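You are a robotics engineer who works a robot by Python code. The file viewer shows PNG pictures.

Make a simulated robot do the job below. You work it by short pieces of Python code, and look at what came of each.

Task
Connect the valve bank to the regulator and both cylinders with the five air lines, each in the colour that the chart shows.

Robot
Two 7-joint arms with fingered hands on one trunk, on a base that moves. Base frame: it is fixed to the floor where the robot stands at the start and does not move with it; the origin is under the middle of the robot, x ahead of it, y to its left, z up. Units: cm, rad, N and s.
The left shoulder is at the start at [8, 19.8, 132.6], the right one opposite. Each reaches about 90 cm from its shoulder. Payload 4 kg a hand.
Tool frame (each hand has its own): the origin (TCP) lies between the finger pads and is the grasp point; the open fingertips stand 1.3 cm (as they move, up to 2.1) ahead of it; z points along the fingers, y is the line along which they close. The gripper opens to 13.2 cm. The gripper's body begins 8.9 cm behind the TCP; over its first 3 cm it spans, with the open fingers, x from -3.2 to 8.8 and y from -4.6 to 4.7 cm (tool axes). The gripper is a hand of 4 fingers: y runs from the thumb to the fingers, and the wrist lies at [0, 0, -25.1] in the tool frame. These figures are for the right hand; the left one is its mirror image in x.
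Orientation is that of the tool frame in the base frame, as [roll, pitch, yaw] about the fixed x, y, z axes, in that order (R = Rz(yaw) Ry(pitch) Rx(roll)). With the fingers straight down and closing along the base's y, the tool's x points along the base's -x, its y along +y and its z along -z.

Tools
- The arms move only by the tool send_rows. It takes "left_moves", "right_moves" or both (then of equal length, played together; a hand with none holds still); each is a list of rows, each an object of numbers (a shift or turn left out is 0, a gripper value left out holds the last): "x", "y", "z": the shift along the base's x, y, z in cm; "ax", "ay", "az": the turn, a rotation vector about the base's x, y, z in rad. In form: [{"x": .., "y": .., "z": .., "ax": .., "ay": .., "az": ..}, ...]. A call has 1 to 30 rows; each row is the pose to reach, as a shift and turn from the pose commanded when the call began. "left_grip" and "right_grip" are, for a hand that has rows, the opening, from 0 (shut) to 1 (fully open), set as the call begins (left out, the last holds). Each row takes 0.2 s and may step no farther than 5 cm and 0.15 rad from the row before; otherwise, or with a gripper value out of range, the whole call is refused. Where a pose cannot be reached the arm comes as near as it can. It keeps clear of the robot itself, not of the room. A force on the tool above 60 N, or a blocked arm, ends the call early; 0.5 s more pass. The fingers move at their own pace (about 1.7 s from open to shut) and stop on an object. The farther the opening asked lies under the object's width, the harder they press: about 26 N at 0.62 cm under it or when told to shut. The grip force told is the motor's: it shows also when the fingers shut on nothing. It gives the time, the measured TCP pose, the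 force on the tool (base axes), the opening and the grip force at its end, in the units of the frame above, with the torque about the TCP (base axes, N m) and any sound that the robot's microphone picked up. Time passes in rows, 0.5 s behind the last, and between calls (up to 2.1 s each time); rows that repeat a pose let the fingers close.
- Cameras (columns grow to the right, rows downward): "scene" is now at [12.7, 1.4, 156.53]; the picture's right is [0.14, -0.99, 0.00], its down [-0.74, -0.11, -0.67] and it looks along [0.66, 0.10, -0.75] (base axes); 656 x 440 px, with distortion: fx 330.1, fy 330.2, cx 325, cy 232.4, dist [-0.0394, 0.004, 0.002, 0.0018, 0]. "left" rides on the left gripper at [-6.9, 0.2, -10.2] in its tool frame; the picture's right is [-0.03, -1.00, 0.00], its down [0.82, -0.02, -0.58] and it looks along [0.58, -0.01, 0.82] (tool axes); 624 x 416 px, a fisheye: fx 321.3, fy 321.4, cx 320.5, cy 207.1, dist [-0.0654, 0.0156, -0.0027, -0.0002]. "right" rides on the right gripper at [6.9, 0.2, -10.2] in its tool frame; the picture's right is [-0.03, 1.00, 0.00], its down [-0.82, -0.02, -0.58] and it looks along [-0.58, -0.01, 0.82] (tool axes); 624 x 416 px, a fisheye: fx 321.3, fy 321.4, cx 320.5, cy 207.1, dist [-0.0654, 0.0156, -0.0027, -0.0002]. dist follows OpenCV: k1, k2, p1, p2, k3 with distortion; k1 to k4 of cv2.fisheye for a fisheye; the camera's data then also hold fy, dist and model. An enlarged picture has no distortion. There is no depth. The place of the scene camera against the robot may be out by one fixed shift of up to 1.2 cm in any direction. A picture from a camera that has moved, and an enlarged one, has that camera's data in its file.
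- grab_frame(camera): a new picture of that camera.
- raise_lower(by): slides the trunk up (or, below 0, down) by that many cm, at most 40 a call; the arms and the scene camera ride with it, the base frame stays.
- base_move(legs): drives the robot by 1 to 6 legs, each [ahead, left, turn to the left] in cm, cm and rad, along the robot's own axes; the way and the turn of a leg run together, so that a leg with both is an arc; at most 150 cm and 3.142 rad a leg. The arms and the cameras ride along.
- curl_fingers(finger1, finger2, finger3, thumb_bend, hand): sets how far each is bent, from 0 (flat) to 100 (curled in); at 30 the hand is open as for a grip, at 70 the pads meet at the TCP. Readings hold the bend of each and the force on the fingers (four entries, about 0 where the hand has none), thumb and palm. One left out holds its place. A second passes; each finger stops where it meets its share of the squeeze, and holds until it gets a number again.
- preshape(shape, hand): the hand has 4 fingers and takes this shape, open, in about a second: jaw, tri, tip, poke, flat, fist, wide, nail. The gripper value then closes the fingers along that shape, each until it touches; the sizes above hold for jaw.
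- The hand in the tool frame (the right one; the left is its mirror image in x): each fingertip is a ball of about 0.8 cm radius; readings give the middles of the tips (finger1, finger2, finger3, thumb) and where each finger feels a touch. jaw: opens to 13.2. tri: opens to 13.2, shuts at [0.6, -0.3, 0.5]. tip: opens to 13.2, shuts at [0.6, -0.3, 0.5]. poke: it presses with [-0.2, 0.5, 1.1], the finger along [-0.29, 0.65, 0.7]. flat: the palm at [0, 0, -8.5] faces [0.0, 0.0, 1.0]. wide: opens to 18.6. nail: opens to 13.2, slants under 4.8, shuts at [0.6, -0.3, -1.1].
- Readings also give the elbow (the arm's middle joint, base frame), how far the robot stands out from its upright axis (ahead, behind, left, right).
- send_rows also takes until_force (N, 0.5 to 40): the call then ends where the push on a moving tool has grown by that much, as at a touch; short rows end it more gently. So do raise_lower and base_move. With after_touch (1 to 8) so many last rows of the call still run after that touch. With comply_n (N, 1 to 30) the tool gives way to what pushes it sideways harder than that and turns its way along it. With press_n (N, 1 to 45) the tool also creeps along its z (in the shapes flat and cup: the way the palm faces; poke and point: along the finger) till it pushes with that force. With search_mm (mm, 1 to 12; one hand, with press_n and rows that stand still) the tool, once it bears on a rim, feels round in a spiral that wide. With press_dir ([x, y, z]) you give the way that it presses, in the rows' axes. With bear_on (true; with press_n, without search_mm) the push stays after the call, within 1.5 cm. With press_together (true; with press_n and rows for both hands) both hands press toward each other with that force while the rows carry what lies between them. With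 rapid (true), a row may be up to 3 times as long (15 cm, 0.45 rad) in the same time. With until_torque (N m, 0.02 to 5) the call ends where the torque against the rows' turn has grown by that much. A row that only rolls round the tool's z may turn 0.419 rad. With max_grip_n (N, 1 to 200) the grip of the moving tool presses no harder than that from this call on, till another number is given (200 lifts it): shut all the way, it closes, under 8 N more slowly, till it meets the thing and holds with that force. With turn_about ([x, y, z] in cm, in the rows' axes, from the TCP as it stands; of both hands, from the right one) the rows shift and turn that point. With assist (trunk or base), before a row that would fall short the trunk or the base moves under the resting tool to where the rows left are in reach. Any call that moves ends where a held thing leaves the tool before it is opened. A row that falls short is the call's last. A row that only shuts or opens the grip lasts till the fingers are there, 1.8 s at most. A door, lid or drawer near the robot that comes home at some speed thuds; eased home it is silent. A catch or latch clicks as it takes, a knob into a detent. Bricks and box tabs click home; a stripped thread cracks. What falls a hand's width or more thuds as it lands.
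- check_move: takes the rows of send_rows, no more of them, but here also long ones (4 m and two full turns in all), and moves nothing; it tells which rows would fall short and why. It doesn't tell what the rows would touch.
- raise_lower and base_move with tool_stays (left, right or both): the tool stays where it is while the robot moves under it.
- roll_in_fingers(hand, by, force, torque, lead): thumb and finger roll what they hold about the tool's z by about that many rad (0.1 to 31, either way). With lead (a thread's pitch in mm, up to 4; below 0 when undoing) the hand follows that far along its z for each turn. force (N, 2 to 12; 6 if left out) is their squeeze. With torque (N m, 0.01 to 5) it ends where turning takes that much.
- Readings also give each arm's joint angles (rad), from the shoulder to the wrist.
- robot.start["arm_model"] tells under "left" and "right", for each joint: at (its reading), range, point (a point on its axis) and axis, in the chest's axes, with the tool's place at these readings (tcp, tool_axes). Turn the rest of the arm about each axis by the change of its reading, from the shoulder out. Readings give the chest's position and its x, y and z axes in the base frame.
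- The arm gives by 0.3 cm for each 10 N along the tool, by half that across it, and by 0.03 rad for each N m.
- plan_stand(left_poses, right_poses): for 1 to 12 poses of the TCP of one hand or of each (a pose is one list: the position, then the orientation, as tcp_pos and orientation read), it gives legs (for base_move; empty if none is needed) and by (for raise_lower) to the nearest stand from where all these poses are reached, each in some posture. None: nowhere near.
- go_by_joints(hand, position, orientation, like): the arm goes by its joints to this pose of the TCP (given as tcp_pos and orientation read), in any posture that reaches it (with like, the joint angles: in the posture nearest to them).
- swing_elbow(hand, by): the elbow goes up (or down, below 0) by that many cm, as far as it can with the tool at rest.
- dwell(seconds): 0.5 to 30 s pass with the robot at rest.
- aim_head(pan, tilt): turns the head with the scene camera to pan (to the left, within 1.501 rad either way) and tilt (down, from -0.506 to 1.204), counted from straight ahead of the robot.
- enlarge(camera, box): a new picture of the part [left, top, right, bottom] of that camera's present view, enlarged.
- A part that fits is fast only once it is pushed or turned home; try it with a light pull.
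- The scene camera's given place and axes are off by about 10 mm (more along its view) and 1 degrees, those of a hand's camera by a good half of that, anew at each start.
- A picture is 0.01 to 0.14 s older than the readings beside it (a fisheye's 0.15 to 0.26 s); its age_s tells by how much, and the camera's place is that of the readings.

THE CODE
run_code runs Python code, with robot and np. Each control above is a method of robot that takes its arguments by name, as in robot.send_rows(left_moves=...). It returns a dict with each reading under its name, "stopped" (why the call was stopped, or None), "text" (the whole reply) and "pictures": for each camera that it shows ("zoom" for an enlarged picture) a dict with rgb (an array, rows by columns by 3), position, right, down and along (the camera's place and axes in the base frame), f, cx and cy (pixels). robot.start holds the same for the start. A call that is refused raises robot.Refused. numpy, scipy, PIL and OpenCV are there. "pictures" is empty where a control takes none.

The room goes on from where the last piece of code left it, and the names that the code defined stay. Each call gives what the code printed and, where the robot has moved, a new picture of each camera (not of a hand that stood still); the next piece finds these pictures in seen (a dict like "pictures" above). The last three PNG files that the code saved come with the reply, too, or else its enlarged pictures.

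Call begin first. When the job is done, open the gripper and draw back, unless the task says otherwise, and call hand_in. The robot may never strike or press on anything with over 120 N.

Request:
begin()

```text
The code runs in /workdir/runs/start0.
time_s: 0.0
left_tcp_pos: [34.88, 17.03, 98.54]
left_orientation: [-3.14, 0.003, 3.14]
left_wrist_force: [0.5, 0.2, -0.2]
left_torque: [-0.01, -0.02, -0.01]
left_gripper_width: 13.23
left_gripper_force: 0.0
left_shape: jaw
left_bend: [30.0, 30.0, 30.0, 30.0]
left_finger forces: [0.0, 0.1, 0.0, 0.0, 0.0, 0.1]
left_fingertips: [[-1.84, 7.48, 0.48], [1.82, 7.41, 0.49], [1.8, -7.44, 0.49], [-1.87, -7.45, 0.52]]
left_joint angles: [-0.105, -1.033, 1.66, 1.438, 1.848, 2.861, -2.761]
left_elbow: [6.17, 19.92, 112.2]
right_tcp_pos: [37.08, -11.31, 98.56]
right_orientation: [3.141, 0.003, -3.141]
right_wrist_force: [-0.1, 1.0, -0.2]
right_torque: [0.02, -0.01, -0.02]
right_gripper_width: 13.18
right_gripper_force: 0.1
right_shape: jaw
right_bend: [30.0, 30.0, 30.0, 30.0]
right_finger forces: [0.0, 0.0, 0.0, 0.1, 0.1, 0.0]
right_fingertips: [[1.79, 7.48, 0.49], [-1.7, 7.45, 0.55], [-1.76, -7.4, 0.51], [1.82, -7.43, 0.46]]
right_joint angles: [-0.284, -0.869, 1.66, 1.272, 1.847, 2.861, 0.56]
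right_elbow: [9.5, -19.41, 112.62]
trunk travel left (down, up): [-73.6, 10.4]
robot x, y, heading: [-0.17, 0.18, -0.0]
stands out: [44.4, 27.5, 27.5, 30.1]
chest position: [0.13, 0.16, 132.37]
chest axes: [[1.0, 0.0, -0.0008], [0.0, 1.0, -0.0001], [0.0008, 0.0001, 1.0]]
head pan, tilt: [0.145, 0.841]
at 0 s; pictures: scene, right, left
```

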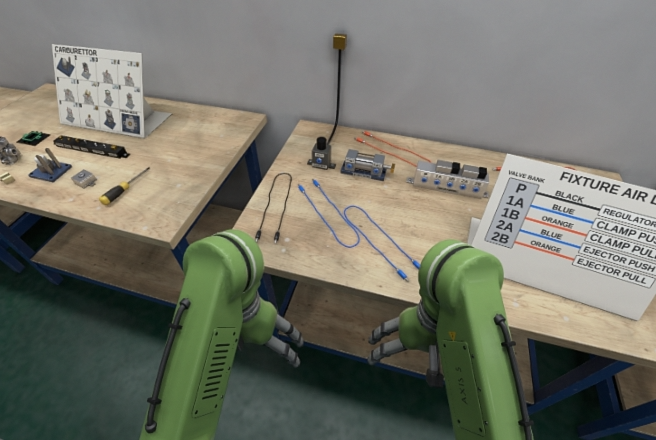

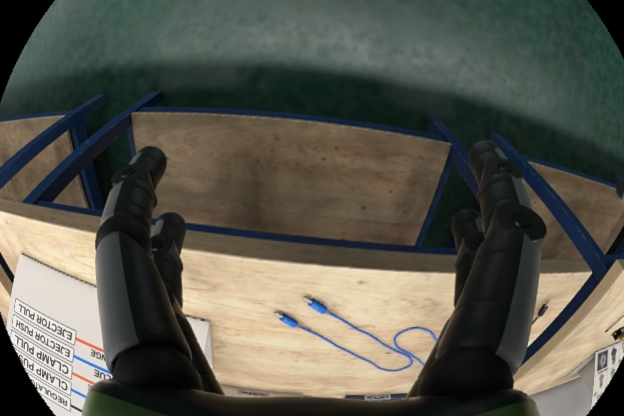

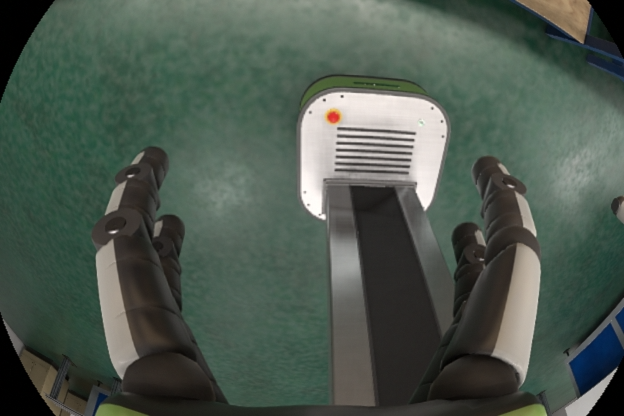

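```python
print(robot.start.keys())
print({k:v for k,v in robot.start['pictures']['scene'].items() if k!='rgb'})
print(robot.start['arm_model'])
robot.enlarge(camera='scene',box=[290,110,510,260])
robot.enlarge(camera='scene',box=[456,140,656,330])
robot.enlarge(camera='scene',box=[230,150,450,300])
```

```text
dict_keys(['stopped', 'text', 'time_s', 'left_tcp_pos', 'left_orientation', 'left_wrist_force', 'left_torque', 'left_gripper_width', 'left_gripper_force', 'left_shape', 'left_bend', 'left_finger forces', 'left_fingertips', 'left_joint angles', 'left_elbow', 'right_tcp_pos', 'right_orientation', 'right_wrist_force', 'right_torque', 'right_gripper_width', 'right_gripper_force', 'right_shape', 'right_bend', 'right_finger forces', 'right_fingertips', 'right_joint angles', 'right_elbow', 'trunk travel left (down, up)', 'robot x, y, heading', 'stands out', 'chest position', 'chest axes', 'head pan, tilt', 'pictures', 'arm_model'])
{'position': array([ 12.7 ,   1.4 , 156.53]), 'right': array([ 0.1438, -0.9896,  0.    ]), 'down': array([-0.738 , -0.1072, -0.6662]), 'along': array([ 0.6593,  0.0958, -0.7458]), 'f': 330.1, 'cx': 325.0, 'cy': 232.4, 'fy': 330.2, 'dist': array([-0.0394,  0.004 ,  0.002 ,  0.0018,  0.    ]), 'model': 'radial', 'age_s': 0.028}
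{'left': {'at': [-0.10385, -1.03393, 1.65998, 1.43763, 1.84778, 2.8599, -2.76129], 'range': [[-1.8675, 1.8675], [-1.15192, 2.16421], [-0.45379, 1.65806], [0.03491, 2.56563], [-2.86234, 2.86234], [-2.86234, 2.86234], [-3.00197, 3.00197]], 'point': [[7.88, 19.74, 10.03], [7.89, 19.74, 0.02], [-6.46, 21.24, -8.58], [6.24, 19.92, -20.07], [16.49, 18.85, -18.61], [34.66, 16.95, -8.78], [34.69, 16.94, -15.78]], 'axis': [[-0.0008, -0.0001, 1.0], [-0.1037, -0.9946, -0.0002], [-0.1037, -0.9946, -0.0002], [-0.1037, -0.9946, -0.0002], [-0.8758, 0.0914, -0.4739], [-0.8061, 0.322, 0.4964], [-0.0043, 0.001, 1.0]], 'slides': [False, False, False, False, False, False, False], 'tcp': [34.77, 16.93, -33.91], 'tool_axes': [[-1.0, 0.0002, -0.0042], [0.0002, 1.0, -0.001], [0.0043, -0.001, -1.0]]}, 'right': {'at': [-0.28414, -0.86882, 1.65998, 1.272, 1.84708, 2.8599, 0.56043], 'range': [[-1.8675, 1.8675], [-1.15192, 2.16421], [-0.45379, 1.65806], [0.03491, 2.56563], [-2.86234, 2.86234], [-2.86234, 2.86234], [-3.00197, 3.00197]], 'point': [[7.88, -19.77, 10.02], [7.89, -19.77, 0.02], [-4.41, -23.36, -10.84], [9.49, -19.3, -20.07], [19.39, -16.41, -18.62], [36.93, -11.29, -8.79], [36.95, -11.28, -15.79]], 'axis': [[0.0008, 0.0001, -1.0], [0.2804, -0.9599, 0.0001], [0.2804, -0.9599, 0.0001], [0.2804, -0.9599, 0.0001], [0.8454, 0.247, 0.4736], [0.7354, 0.4607, -0.4969], [0.0038, 0.001, -1.0]], 'slides': [False, False, False, False, False, False, False], 'tcp': [37.02, -11.26, -33.93], 'tool_axes': [[-1.0, 0.0001, -0.0038], [0.0001, 1.0, 0.001], [0.0038, 0.001, -1.0]]}}
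at 0 s; pictures: 002_zoom.png, 003_zoom.png, 004_zoom.png
```

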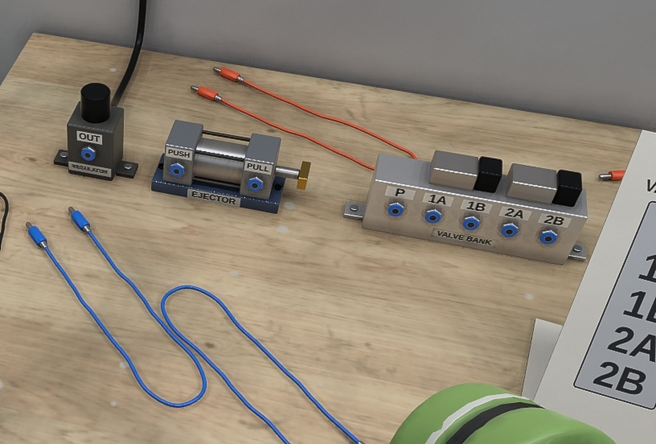

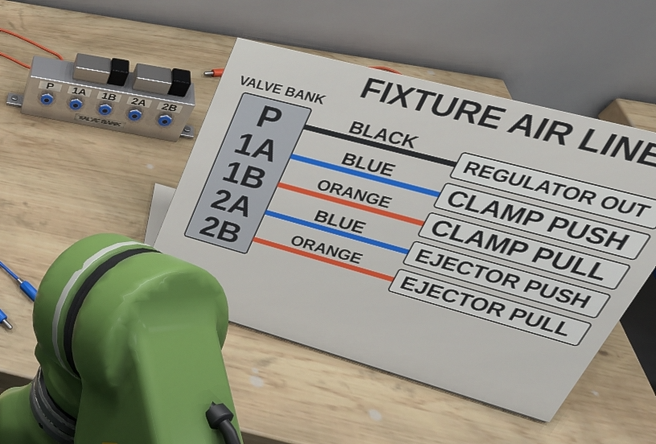

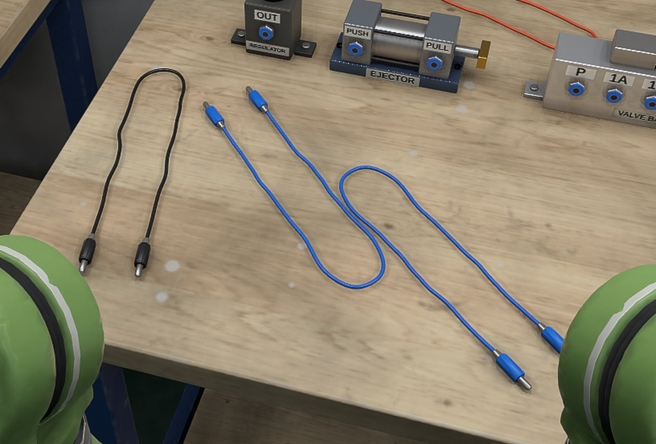

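```python
import cv2
from scipy.spatial.transform import Rotation as Rot
from PIL import Image
np.set_printoptions(precision=2,suppress=True,linewidth=160)
def Kof(p): return np.array([[p['f'],0,p['cx']],[0,p.get('fy',p['f']),p['cy']],[0,0,1.]])
def ray(p,u,v):
    pt=np.array([[[u,v]]],float)
    m=p.get('model')
    if m is None or p.get('dist') is None: x,y=(u-p['cx'])/p['f'],(v-p['cy'])/p.get('fy',p['f'])
    elif m=='radial': x,y=cv2.undistortPoints(pt,Kof(p),np.array(p['dist']))[0,0]
    else: x,y=cv2.fisheye.undistortPoints(pt,Kof(p),np.array(p['dist'])[:4].reshape(4,1))[0,0]
    d=x*np.array(p['right'])+y*np.array(p['down'])+np.array(p['along'])
    return np.array(p['position'],float),d/np.linalg.norm(d)
def proj(p,X):
    X=np.atleast_2d(X)-p['position']
    c=np.stack([X@p['right'],X@p['down'],X@p['along']],1)
    m=p.get('model')
    if m is None or p.get('dist') is None: return np.stack([c[:,0]/c[:,2]*p['f']+p['cx'],c[:,1]/c[:,2]*p.get('fy',p['f'])+p['cy']],1)
    if m=='radial': return cv2.projectPoints(c.reshape(-1,1,3),np.zeros(3),np.zeros(3),Kof(p),np.array(p['dist']))[0][:,0]
    return cv2.fisheye.projectPoints(c.reshape(-1,1,3),np.zeros(3),np.zeros(3),Kof(p),np.array(p['dist'])[:4].reshape(4,1))[0][:,0]
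def onz(p,u,v,z):
    o,d=ray(p,u,v); return o+d*(z-o[2])/d[2]
def tri(rs):
    A=np.zeros((3,3));b=np.zeros(3)
    for o,d in rs:
        M=np.eye(3)-np.outer(d,d);A+=M;b+=M@o
    X=np.linalg.solve(A,b)
    return X,[float(np.linalg.norm(np.cross(X-o,d))) for o,d in rs]
S0=robot.start['pictures']
print(S0['right']['model'],S0['right']['position'])
print(tri([ray(S0['scene'],408,280),ray(S0['right'],305,297)]))
print(tri([ray(S0['scene'],417,264),ray(S0['right'],288,320)]))
print(tri([ray(S0['scene'],402,273),ray(S0['right'],316,305)]))
for n,(u,v) in dict(tblFL=(225,263),tblBL=(301,121),tblF=(380,295),reg=(320,163),ej=(362,178),vb=(450,197),chartL=(470,245),chartR=(640,320),tblBR=(620,165)).items():
    print(n,onz(S0['scene'],u,v,86))
import os;print(os.listdir('.'))
```

```text
fisheye [ 30.22 -11.   108.72]
(array([ 66.3 , -14.05,  79.98]), [0.10548431047157852, 0.10548431047157755])
(array([ 72.19, -16.92,  80.02]), [0.29147554670539094, 0.2914755467053844])
(array([ 68.71, -12.54,  79.62]), [0.1470929304491862, 0.14709293044919577])
tblFL [60.46 35.21 86.  ]
tblBL [134.83  29.21  86.  ]
tblF [56.64 -5.84 86.  ]
reg [107.39  16.96  86.  ]
ej [101.15   1.67  86.  ]
vb [ 95.79 -26.76  86.  ]
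chartL [ 76.25 -30.17  86.  ]
chartR [ 58.36 -67.62  86.  ]
tblBR [123.32 -90.9   86.  ]
['now.json', '.link', '.new', '.mark', '.shown', 'printed.txt', 'pics']
at 0 s; pictures: none, as the robot has not moved
```

```python
from PIL import ImageDraw
def ortho(p,x0,x1,y0,y1,z,s=8,name='ortho.png',grid=10):
    xs=np.arange(x1,x0,-1/s);ys=np.arange(y1,y0,-1/s)
    X,Y=np.meshgrid(xs,ys,indexing='ij')
    P=np.stack([X.ravel(),Y.ravel(),np.full(X.size,z)],1)
    uv=proj(p,P).reshape(X.shape+(2,)).astype(np.float32)
    im=cv2.remap(np.ascontiguousarray(p['rgb']),uv[...,0],uv[...,1],cv2.INTER_CUBIC)
    I=Image.fromarray(im);d=ImageDraw.Draw(I)
    if grid:
        for x in np.arange(np.ceil(x0/grid)*grid,x1,grid):
            d.line([(0,(x1-x)*s),(8,(x1-x)*s)],fill=(255,0,0));d.text((10,(x1-x)*s-5),'%g'%x,fill=(255,0,0))
            for y in np.arange(np.ceil(y0/grid)*grid,y1,grid):
                d.ellipse([((y1-y)*s-1,(x1-x)*s-1),((y1-y)*s+1,(x1-x)*s+1)],fill=(255,0,0))
        for y in np.arange(np.ceil(y0/grid)*grid,y1,grid):
            d.text(((y1-y)*s-5,2),'%g'%y,fill=(255,0,0))
    if name: I.save(name)
    return I
r=robot.raise_lower(by=10)
print(r['text'])
p=robot.grab_frame(camera='scene')['pictures']['scene']
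ortho(p,45,150,-100,55,79.5,s=7)
```

```text
time_s: 1.7
left_tcp_pos: [34.97, 16.98, 108.61]
left_orientation: [-3.14, 0.003, 3.14]
left_wrist_force: [0.1, -0.2, 0.4]
left_torque: [-0.01, 0.03, 0.02]
left_gripper_width: 13.23
left_gripper_force: 0.1
left_shape: jaw
left_bend: [30.0, 30.0, 30.0, 30.0]
left_finger forces: [0.1, 0.0, 0.0, 0.0, 0.0, 0.0]
left_fingertips: [[-1.84, 7.48, 0.48], [1.82, 7.41, 0.49], [1.8, -7.44, 0.49], [-1.87, -7.45, 0.52]]
left_joint angles: [-0.105, -1.045, 1.677, 1.428, 1.855, 2.852, -2.754]
left_elbow: [6.48, 19.76, 122.6]
right_tcp_pos: [37.29, -11.27, 108.41]
right_orientation: [3.141, 0.003, -3.141]
right_wrist_force: [-0.1, -0.6, 0.8]
right_torque: [-0.02, 0.02, 0.02]
right_gripper_width: 13.18
right_gripper_force: 0.0
right_shape: jaw
right_bend: [30.0, 30.0, 30.0, 30.0]
right_finger forces: [0.0, 0.0, 0.0, 0.0, 0.0, 0.0]
right_fingertips: [[1.79, 7.48, 0.49], [-1.7, 7.45, 0.55], [-1.76, -7.4, 0.51], [1.82, -7.43, 0.46]]
right_joint angles: [-0.283, -0.876, 1.674, 1.264, 1.854, 2.854, 0.565]
right_elbow: [9.48, -19.42, 122.66]
trunk travel left (down, up): [-83.6, 0.4]
robot x, y, heading: [-0.17, 0.18, -0.0]
stands out: [44.4, 27.5, 27.5, 30.1]
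chest position: [0.16, -0.04, 142.44]
chest axes: [[1.0, 0.0, -0.0008], [0.0, 1.0, -0.0001], [0.0008, 0.0001, 1.0]]
head pan, tilt: [0.145, 0.841]
at 2 s; pictures: scene, right, left, ortho.png
```

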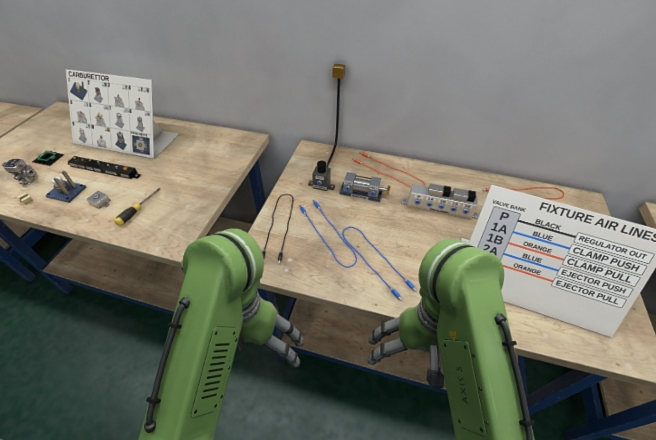

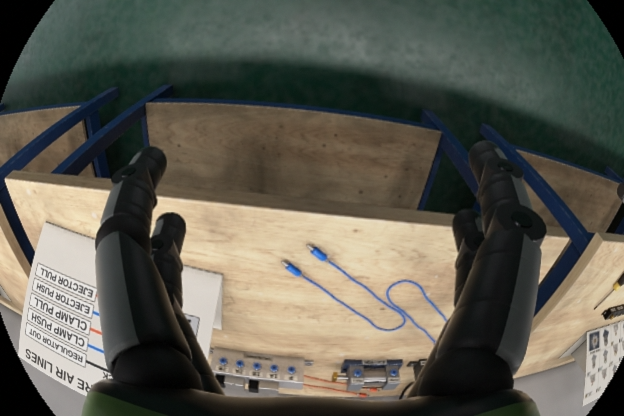

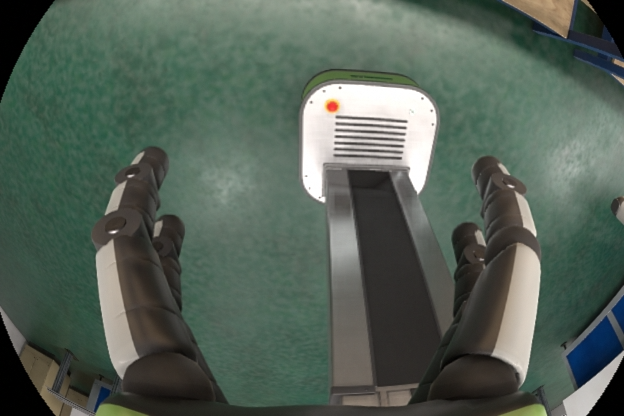

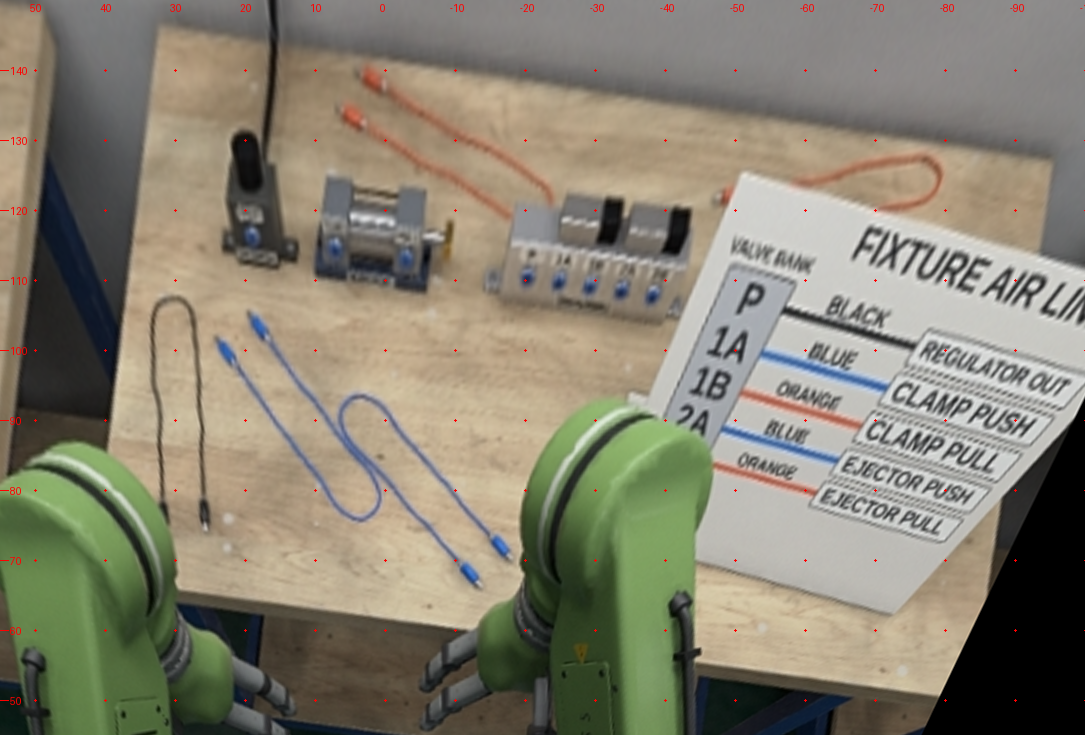

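```python
S1=dict(seen)
print(tri([ray(S0['scene'],507,153),ray(S1['scene'],492,185)]))
print(tri([ray(S0['scene'],640,320),ray(S1['scene'],613,336),ray(S1['right'],46,222)]))
print(tri([ray(S0['scene'],301,121),ray(S1['scene'],301,140)]))
print(onz(S1['right'],222,272,79.5),onz(S1['right'],221,329,79.5))
for uv in [(10,173),(150,195),(300,212),(450,224),(570,230)]: print(onz(S1['right'],*uv,79.5))
robot.enlarge(camera='right',box=[0,200,320,416])
robot.enlarge(camera='scene',box=[456,160,656,350])
```

```text
(array([ 83.51, -31.74, 111.65]), [0.021424880377106086, 0.021424880377114475])
(array([ 60.33, -71.34,  81.86]), [0.6009250326438433, 0.8719695638909845, 1.4318679130690217])
(array([144.81,  31.75,  80.22]), [0.25732203220169236, 0.2573220322016917])
[ 72.27 -30.5   79.5 ] [ 92.49 -36.17  79.5 ]
[ 46.62 -81.68  79.5 ]
[ 54.8  -39.66  79.5 ]
[ 58.82 -14.91  79.5 ]
[62.05  9.71 79.5 ]
[65.55 41.88 79.5 ]
at 2 s; pictures: 008_zoom.png, 009_zoom.png
```

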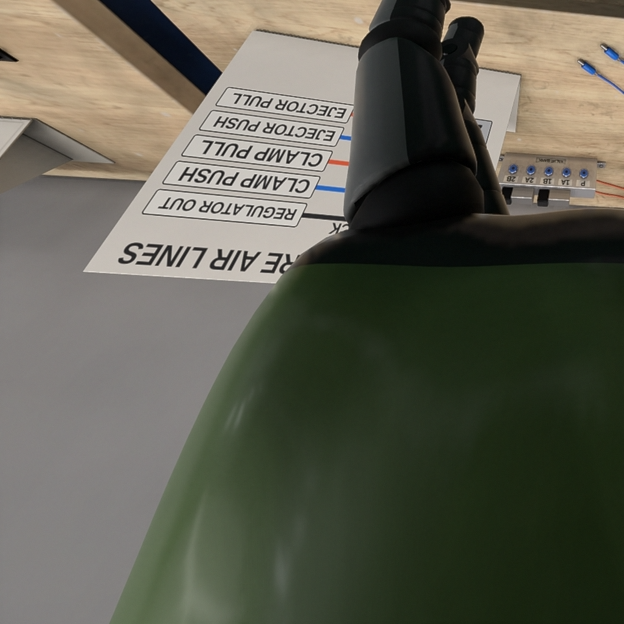

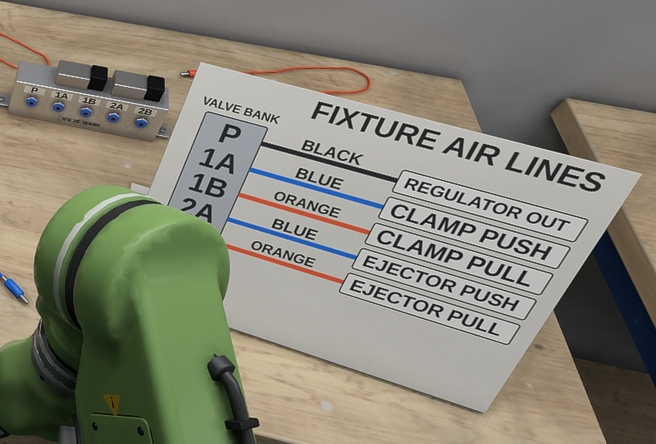

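```python
r=robot.base_move(legs=[[0,0,-0.145],[24,0,0]])
print(r['stopped'],r['robot x, y, heading'],r['stands out'])
r=robot.aim_head(pan=-0.2,tilt=0.95)
```

```text
None [23.57, -3.43, -0.147] [44.8, 27.5, 27.5, 30.3]
at 5 s; pictures: scene, right, left
```

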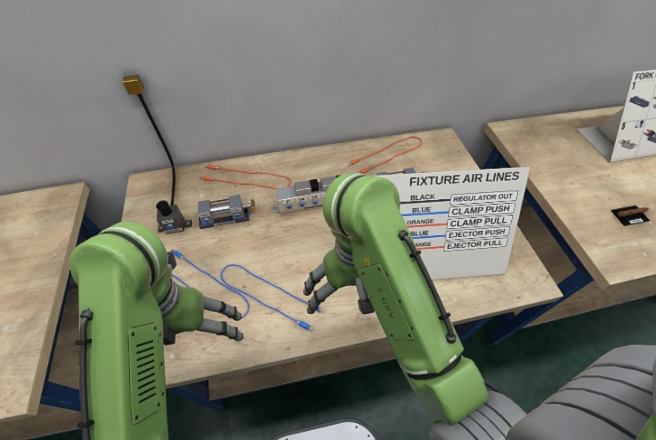

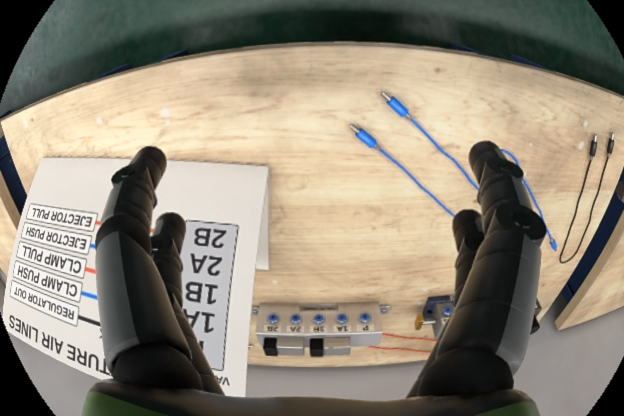

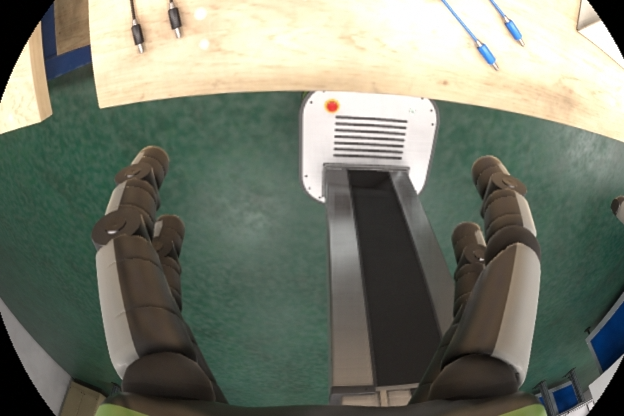

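```python
TH=-0.145
RB=Rot.from_euler('z',TH).as_matrix()
def W(b): return RB@np.array(b,float)
def B(w): return RB.T@np.array(w,float)
last={}
def upd(r):
    for k,v in r.items():
        if k not in('text','pictures'): last[k]=v
    return r
upd(r)
def pose(h): return np.array(last[h+'_tcp_pos'],float),Rot.from_euler('xyz',last[h+'_orientation']).as_matrix()
def ori(h,tilt=0,yaw=0,roll=0,flip=False):
    # tilt forward (deg), yaw (deg, bench frame), camera on the near side unless flip
    R0=np.diag([-1.,1,-1]) if (h=='right')!=flip else np.diag([1.,-1,-1])
    return RB@Rot.from_euler('z',yaw,degrees=True).as_matrix()@Rot.from_euler('x',roll,degrees=True).as_matrix()@Rot.from_euler('y',-tilt,degrees=True).as_matrix()@R0
def mkrows(dp,rv,step=3.0,astep=0.1,n=None):
    if n is None: n=int(max(1,np.ceil(np.linalg.norm(dp)/step),np.ceil(np.linalg.norm(rv)/astep)))
    return [dict(zip(['x','y','z','ax','ay','az'],map(float,np.r_[dp,rv]*(i+1)/n))) for i in range(n)]
def brief(h,r=None):
    p,R=pose(h)
    print(h,'B',B(p),'z_t',B(R[:,2]),'F',B(last[h+'_wrist_force']),'w',last[h+'_gripper_width'],'gf',last[h+'_gripper_force'],'elb',B(last[h+'_elbow']),'stop',last['stopped'])
    if r is not None:
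        ex=[l for l in r['text'].split('\n') if not l.startswith(('left_','right_','time_s','trunk travel','robot x','stands out','chest','head pan'))]
        if ex: print('  ',ex)
def delta(h,pb=None,R=None):
    p0,R0=pose(h)
    dp=np.zeros(3) if pb is None else W(pb)-p0
    rv=np.zeros(3) if R is None else Rot.from_matrix(R@R0.T).as_rotvec()
    return dp,rv
def goto(h,pb=None,R=None,step=3.0,astep=0.1,grip=None,quiet=False,**kw):
    while True:
        dp,rv=delta(h,pb,R)
        rows=mkrows(dp,rv,step,astep)
        a={h+'_moves':rows[:30]}
        if grip is not None: a[h+'_grip']=grip
        r=upd(robot.send_rows(**a,**kw))
        if len(rows)<=30 or r['stopped']: break
    if not quiet or r['stopped']: brief(h,r)
    return r
def rel(h,db=(0,0,0),rvb=(0,0,0),step=3.0,astep=0.1,grip=None,hold=0,quiet=False,n=None,**kw):
    rows=mkrows(W(db),W(rvb),step,astep,n); rows+= [rows[-1]]*hold
    a={h+'_moves':rows}
    if grip is not None: a[h+'_grip']=grip
    r=upd(robot.send_rows(**a,**kw))
    if not quiet or r['stopped']: brief(h,r)
    return r
def chk(h,pb=None,R=None):
    dp,rv=delta(h,pb,R)
    rows=mkrows(dp,rv,5,0.15)[:30]
    r=robot.check_move(**{h+'_moves':rows}); print(r['text']); return r
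def fk(h,q=None):
    m=robot.start['arm_model'][h]
    if q is None: q=last[h+'_joint angles']
    R=np.eye(3);t=np.zeros(3);pts=[]
    for i in range(7):
        p=R@np.array(m['point'][i])+t; a=R@np.array(m['axis'][i]); pts.append(p)
        Ri=Rot.from_rotvec(a/np.linalg.norm(a)*(q[i]-m['at'][i])).as_matrix()
        R=Ri@R; t=Ri@(t-p)+p
    pts.append(R@np.array(m['tcp'])+t)
    C=np.array(last['chest axes']).T
    return np.array([B(C@p+last['chest position']) for p in pts])
print(fk('right'));brief('right');brief('left')
r=chk('right',[92,-8,108],ori('right',15,-20));print(r.keys())
```

```text
[[ 31.69 -19.8  152.51]
 [ 31.7  -19.8  142.51]
 [ 19.28 -23.36 131.78]
 [ 33.28 -19.35 122.68]
 [ 43.19 -16.5  124.12]
 [ 60.76 -11.47 133.94]
 [ 60.79 -11.45 126.94]
 [ 60.86 -11.43 108.8 ]]
right B [ 60.92 -11.55 108.64] z_t [ 0.  0. -1.] F [ 0.33 -0.15  0.7 ] w 13.18 gf 0.1 elb [ 33.3  -19.19 122.51] stop None
left B [ 58.77  16.74 108.62] z_t [ 0. -0. -1.] F [ 0.01  0.61 -0.1 ] w 13.23 gf 0.0 elb [ 30.08  19.82 122.8 ] stop None
every row is in reach
right fingertips at the last pose, as now bent (base frame): [[91.9, -13.9, 107.0], [95.0, -15.5, 108.0], [88.0, -28.5, 108.0], [84.9, -26.9, 107.0]]
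dict_keys(['stopped', 'text', 'every row is in reach', 'right fingertips at the last pose, as now bent (base frame)', 'pictures'])
at 5 s; pictures: scene
```

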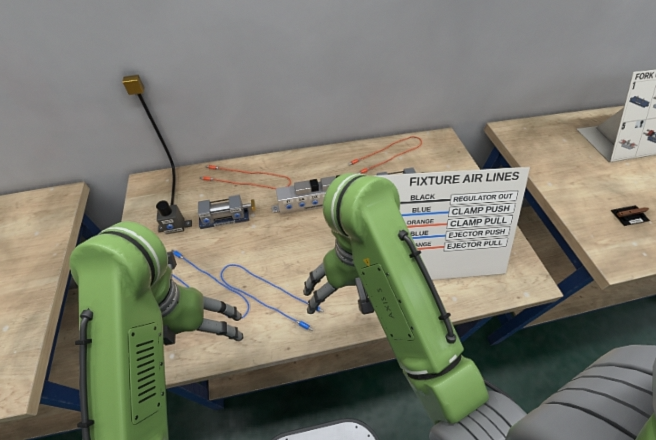

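```python
goto('right',[64,-12,120])
chk('right',[94,-22,120],ori('right',12,-15))
```

```text
right B [ 60.94 -11.56 108.64] z_t [ 0.  0. -1.] F [0.44 0.47 0.3 ] w 13.18 gf 0.1 elb [ 33.3  -19.19 122.51] stop None
   ['right hand out of reach, approached as far as the arm can: row 1 (row 1: joint 3, 6 at its end (1 is at the shoulder); short by 2.9 cm and 0.0 rad)', "right joints allow a turn about the tool's z of: [2.443, -3.491]"]
right hand would fall short: row 1 (row 1: joint 3, 6 at its end (1 is at the shoulder); short by 2.3 cm and 0.017 rad; another posture of the arm reaches the last pose; with assist the robot looks for a place from which the rows are in reach)
right fingertips at the last pose, as now bent (base frame): [[91.1, -27.8, 119.2], [94.4, -29.2, 119.9], [88.5, -42.8, 119.9], [85.3, -41.4, 119.2]]
at 6 s; pictures: scene
```

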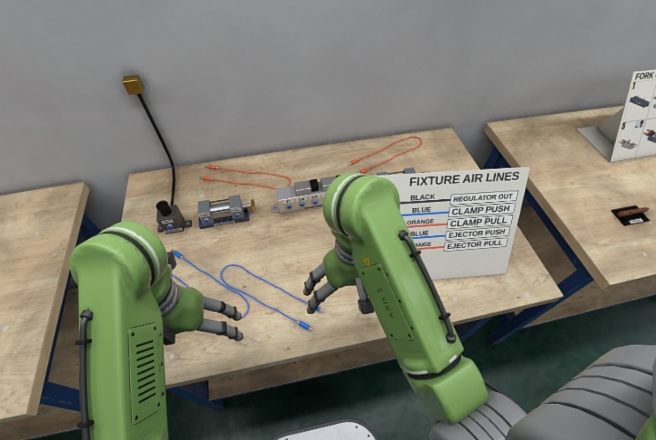

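```python
chk('right',[72,-11,112],ori('right',25,0))
chk('right',[82,-11,120],ori('right',30,0))
chk('right',[95,-11,120],ori('right',25,0))
```

```text
every row is in reach
right fingertips at the last pose, as now bent (base frame): [[69.2, -13.6, 110.8], [72.4, -14.1, 112.3], [70.3, -28.8, 112.3], [67.1, -28.3, 110.8]]
every row is in reach
right fingertips at the last pose, as now bent (base frame): [[79.2, -15.1, 118.7], [82.3, -15.6, 120.5], [80.2, -30.2, 120.5], [77.1, -29.8, 118.7]]
every row is in reach
right fingertips at the last pose, as now bent (base frame): [[92.0, -17.0, 118.8], [95.2, -17.4, 120.3], [93.1, -32.1, 120.3], [89.8, -31.6, 118.8]]
at 6 s; pictures: scene
```

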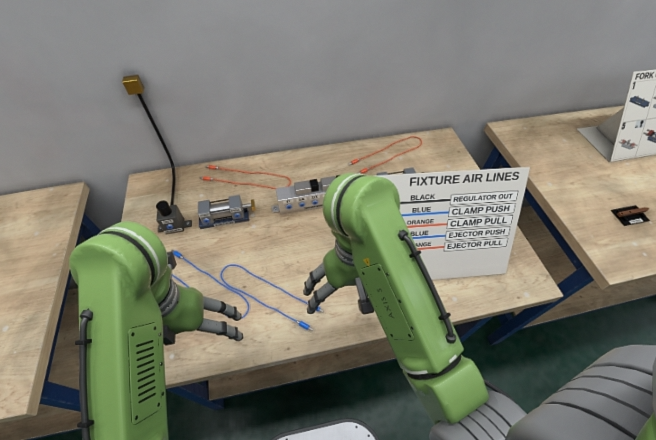

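```python
goto('right',[78,-11,120],ori('right',25,0))
goto('right',[93,-14,120],ori('right',12,0))
chk('right',[93,-30,120],ori('right',5,-10))
```

```text
right B [ 78.08 -10.9  119.94] z_t [ 0.42 -0.   -0.91] F [ 0.18  0.13 -0.4 ] w 13.18 gf 0.0 elb [ 44.84 -16.63 122.96] stop None
   ["right joints allow a turn about the tool's z of: [2.443, -3.84]"]
right B [ 92.8  -14.06 119.93] z_t [ 0.21  0.01 -0.98] F [ 0.69 -0.61 -0.4 ] w 13.18 gf 0.1 elb [ 59.32 -16.96 131.59] stop None
   ["right joints allow a turn about the tool's z of: [2.618, -3.84]"]
every row is in reach
right fingertips at the last pose, as now bent (base frame): [[88.3, -35.5, 119.5], [91.7, -36.6, 119.8], [87.1, -50.7, 119.8], [83.7, -49.5, 119.5]]
at 10 s; pictures: scene, right
```

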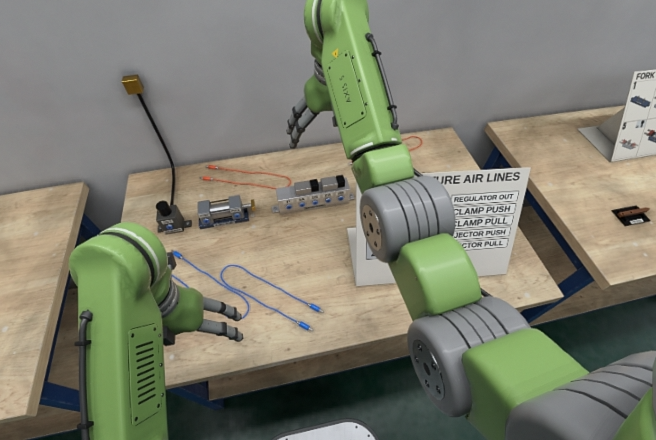

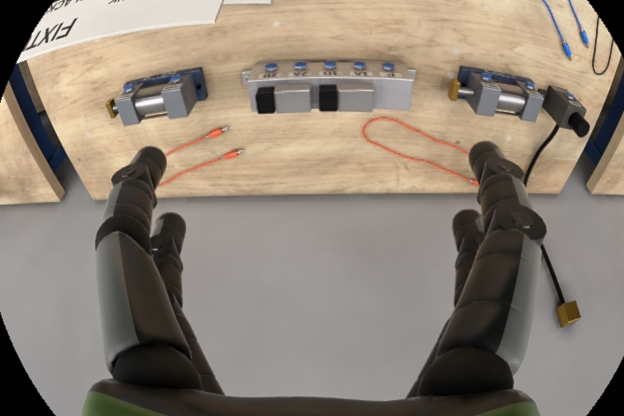

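```python
def toB(p):
    q=dict(p)
    for k in('position','right','down','along'): q[k]=B(p[k])
    return q
S2=dict(seen)
ortho(toB(S2['right']),80,145,-85,55,79.5,s=8)
def zoom(cam,box,name,rot=False):
    z=robot.enlarge(camera=cam,box=[int(round(b)) for b in box])['pictures']['zoom']
    z=toB(z)
    if rot:
        z=rot180(z)
    Image.fromarray(z['rgb']).save(name)
    return z
def rot180(z):
    z=dict(z);H,Wd=z['rgb'].shape[:2]
    z['rgb']=np.ascontiguousarray(z['rgb'][::-1,::-1]);z['right']=-z['right'];z['down']=-z['down'];z['cx']=Wd-1-z['cx'];z['cy']=H-1-z['cy']
    return z
Zc=zoom('right',[100,40,250,160],'a.png',True)
Zv=zoom('right',[235,30,425,150],'b.png',True)
print({k:v for k,v in Zc.items() if k!='rgb'})
```

```text
{'position': array([ 83.88, -14.02, 128.42]), 'right': array([-0.02, -1.  , -0.01]), 'down': array([-0.68,  0.02, -0.74]), 'along': array([ 0.74, -0.01, -0.68]), 'f': 799.5, 'cx': -181.20000000000005, 'cy': -53.700000000000045, 'age_s': 0.173}
at 10 s; pictures: ortho.png, a.png, b.png
```

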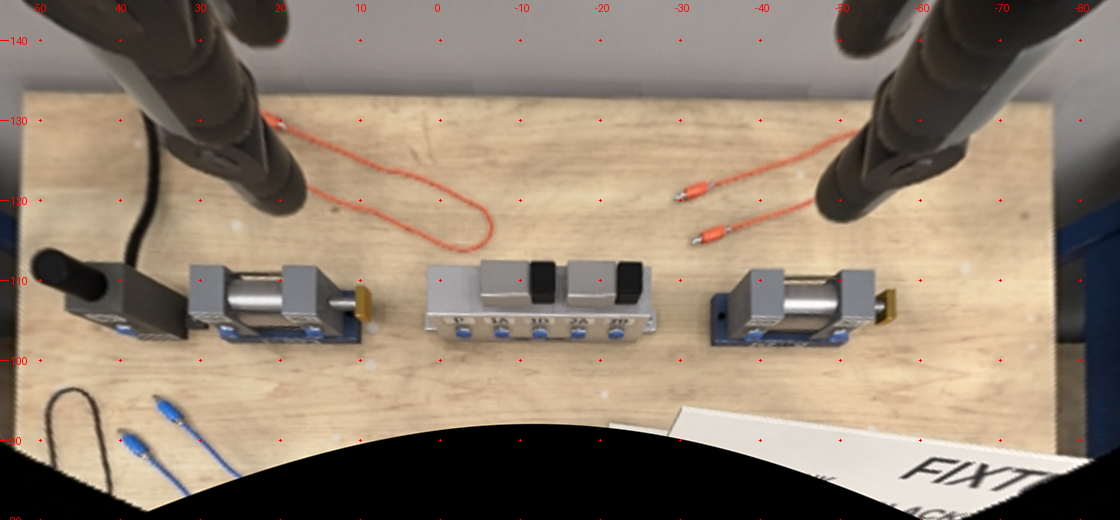

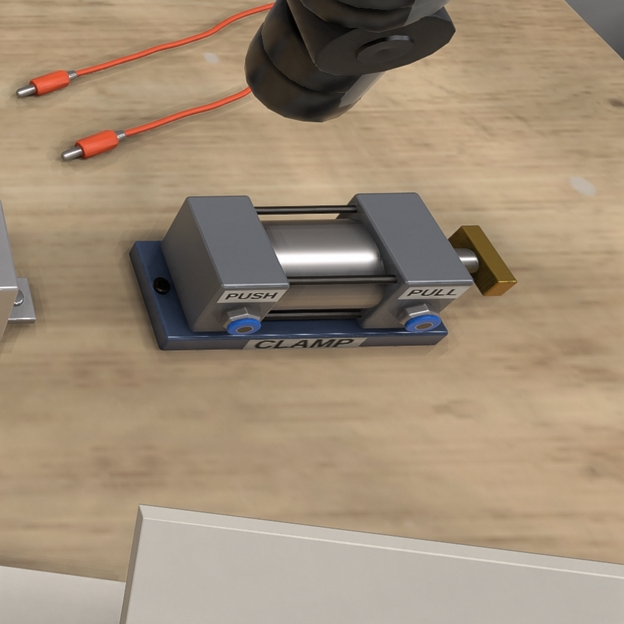

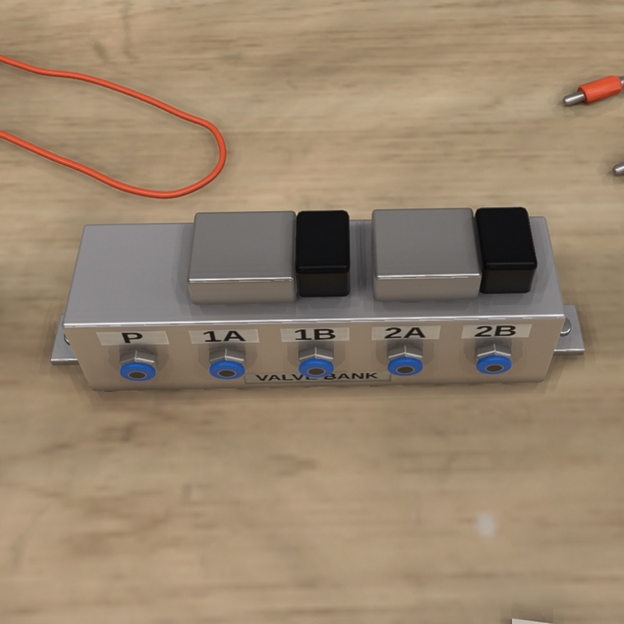

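```python
goto('right',[97,-8,120],ori('right',0,-70),astep=0.12)
S3=dict(seen)
r=upd(robot.aim_head(pan=0,tilt=1.2))
```

```text
right B [ 96.35  -8.62 120.1 ] z_t [ 0.03 -0.01 -1.  ] F [-0.48 -0.17 -0.2 ] w 13.18 gf 0.1 elb [ 65.33 -13.97 143.61] stop None
   ['right hand out of reach, approached as far as the arm can: row 10 (row 10: the arm is stretched; short by 0.5 cm and 0.052 rad)', "right joints allow a turn about the tool's z of: [0.873, -5.061]"]
at 14 s; pictures: scene, right
```

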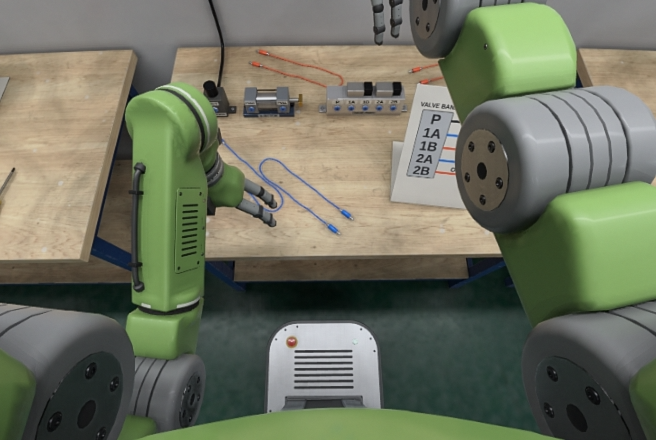

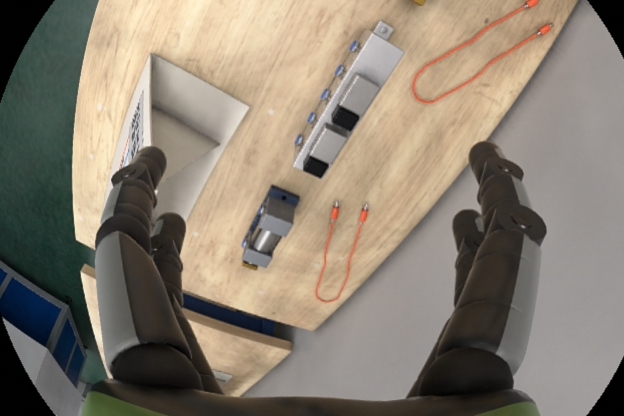

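```python
S4=dict(seen)
ortho(toB(S4['right']),55,145,-85,35,79.5,s=8)
Zk=zoom('right',[80,30,320,290],'a.png')
Zb=zoom('scene',[200,220,520,440],'b.png')
b0,b1,b2,b4=[{k:toB(S[k]) for k in S} for S in (S0,S1,S2,S4)]
# shelf corners
print('shelf R',tri([ray(b0['right'],131,112),ray(b1['right'],146,103),ray(b4['scene'],470,279)]))
print('shelf L',tri([ray(b0['right'],450,143),ray(b1['right'],440,131),ray(b4['scene'],234,281)]))
print('estop',tri([ray(b0['left'],333,117),ray(b1['left'],332,106)]))
for z in (20,25,30): print(z,onz(b4['scene'],322,322,z),onz(b4['scene'],291,342,z),onz(b4['scene'],350,281,z))
print('front edge',onz(b4['scene'],350,256,79.5))
```

```text
shelf R (array([ 66.4 , -68.76,  13.6 ]), [1.1656678487904886, 0.9624123076599301, 1.9139667898524826])
shelf L (array([67.38, 42.77, 11.95]), [0.46191268850343925, 0.6413497102080897, 0.8590448307206149])
estop (array([10.99, 14.53, 24.41]), [0.15933110180692395, 0.15933110180692506])
20 [48.53  1.11 20.  ] [40.48 14.05 20.  ] [ 66.11 -11.35  20.  ]
25 [48.02  1.07 25.  ] [40.25 13.56 25.  ] [ 64.99 -10.96  25.  ]
30 [47.51  1.03 30.  ] [40.02 13.07 30.  ] [ 63.87 -10.56  30.  ]
front edge [59.56 -6.91 79.5 ]
at 14 s; pictures: ortho.png, a.png, b.png
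```

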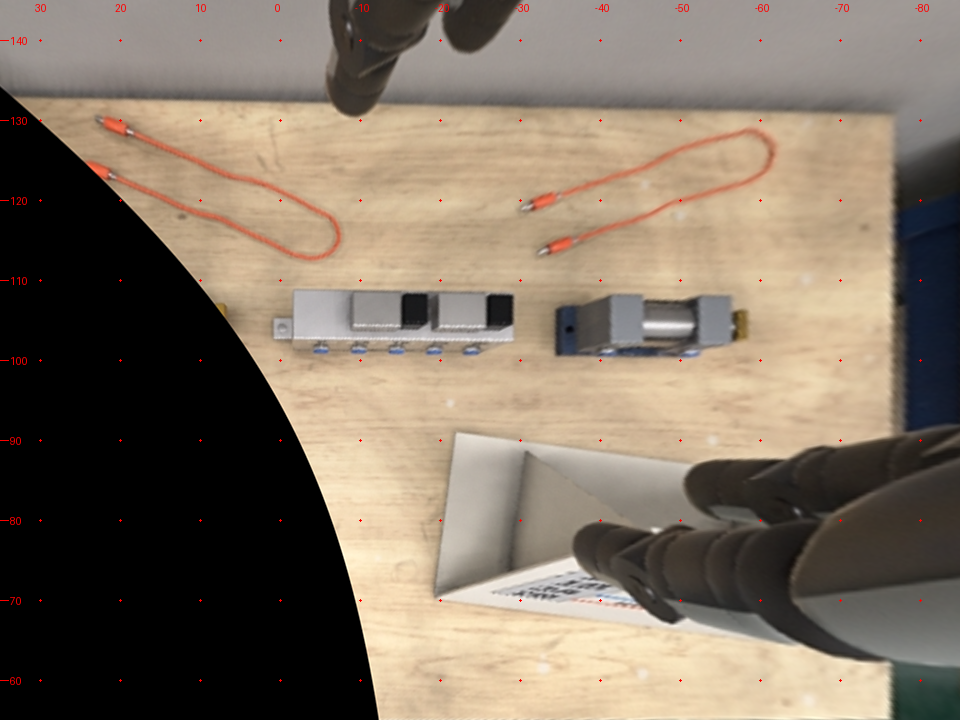

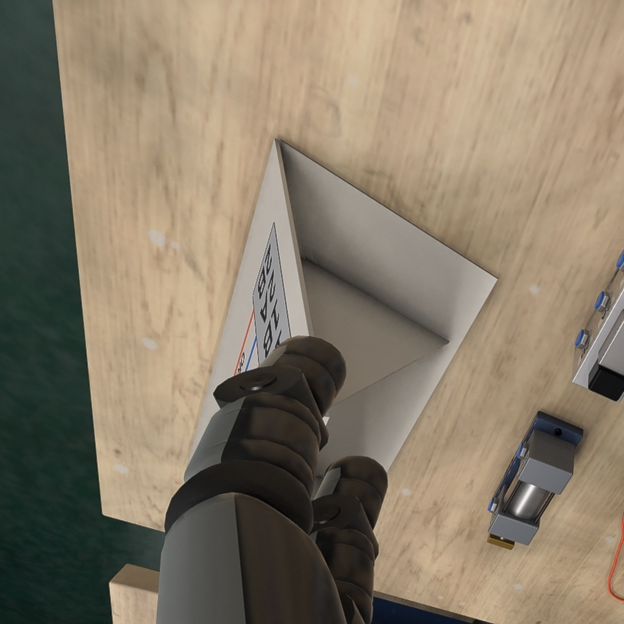

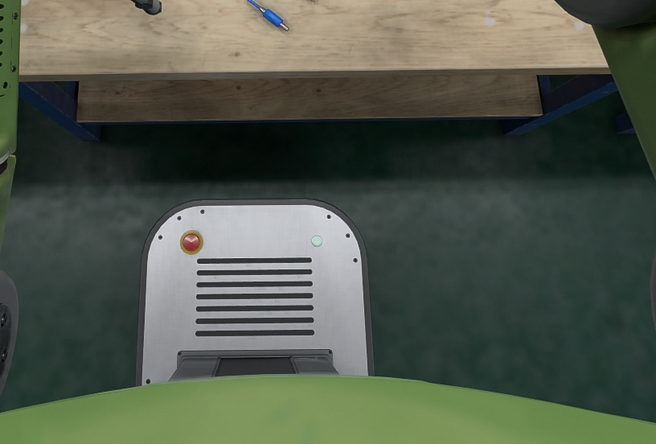

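```python
goto('right',[85,0,118],ori('right',10,-10),astep=0.12)
goto('right',[76,-3,104],ori('right',0,0),astep=0.12)
r=upd(robot.preshape(shape='tip',hand='right'));print(last['right_fingertips'],last['right_bend'])
chk('left',[66,28,108],ori('left',10,-90))
```

```text
right B [ 85.08  -0.26 117.82] z_t [ 0.17 -0.03 -0.98] F [0.55 0.38 0.5 ] w 13.18 gf 0.0 elb [ 54.66  -9.9  129.83] stop None
   ["right joints allow a turn about the tool's z of: [2.094, -4.363]"]
right B [ 75.73  -2.87 104.38] z_t [-0.  0. -1.] F [ 0.69  0.1  -0.3 ] w 13.18 gf 0.0 elb [ 47.97 -13.52 121.16] stop None
   ["right joints allow a turn about the tool's z of: [2.269, -4.189]"]
[[1.79, 7.48, 0.49], [-1.7, 7.45, 0.55], [-1.76, -7.4, 0.51], [1.82, -7.43, 0.46]] [30.0, 30.0, 30.0, 30.0]
left hand would fall short: row 2, 3, 4, 5, 6, 7, 8, 9, 10, 11 (row 2: joint 3, 6 at its end (1 is at the shoulder); short by 1.2 cm and 0.14 rad; another posture of the arm reaches the last pose; with assist the robot looks for a place from which the rows are in reach)
left fingertips at the last pose, as now bent (base frame): [[62.1, 20.9, 107.3], [61.6, 17.4, 107.9], [76.3, 15.3, 107.9], [76.8, 18.8, 107.3]]
at 20 s; pictures: scene, right
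```

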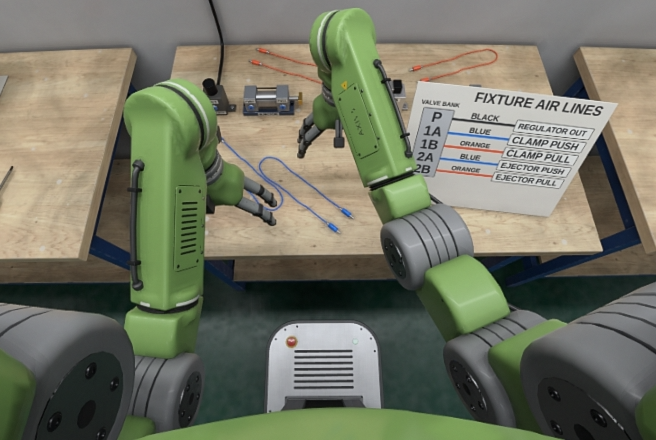

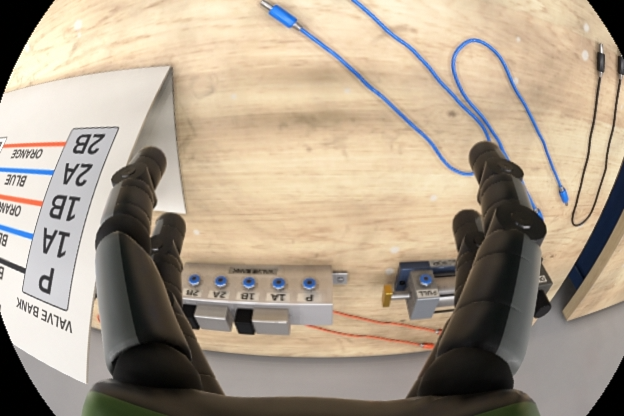

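```python
S5=dict(seen)
for g in (0.5,0.2,0.1):
    rel('right',grip=g,hold=3,quiet=True);print(g,last['right_gripper_width'],last['right_fingertips'],last['right_bend'])
goto('left',[68,26,108],ori('left',15,0,flip=True))
chk('left',[70,28,108],ori('left',15,-90))
```

```text
0.5 6.58 [[1.83, 4.08, 0.52], [-1.86, 4.02, 0.51], [-1.81, -4.19, 0.51], [1.79, -4.16, 0.5]] [50.0, 50.0, 50.0, 50.0]
0.2 2.55 [[1.77, 2.12, 0.52], [-1.77, 2.04, 0.49], [-1.82, -2.15, 0.52], [1.78, -2.12, 0.53]] [62.0, 62.0, 62.0, 63.0]
0.1 1.32 [[1.77, 1.4, 0.5], [-1.79, 1.35, 0.45], [-1.87, -1.41, 0.48], [1.79, -1.41, 0.5]] [66.0, 66.0, 66.0, 66.0]
left B [ 64.58  22.93 108.38] z_t [ 0.17 -0.   -0.99] F [-0.62  0.11  0.4 ] w 13.23 gf 0.0 elb [ 32.65  19.8  119.56] stop None
   ["left hand out of reach, approached as far as the arm can: row 4 (row 4: the arm would meet the robot's body; short by 2.1 cm and 0.035 rad)", "left joints allow a turn about the tool's z of: [0.349, -5.934]"]
every row is in reach
left fingertips at the last pose, as now bent (base frame): [[66.2, 20.0, 107.0], [65.7, 16.5, 107.9], [80.4, 14.4, 107.9], [80.9, 17.8, 107.0]]
at 27 s; pictures: scene, right, left
```

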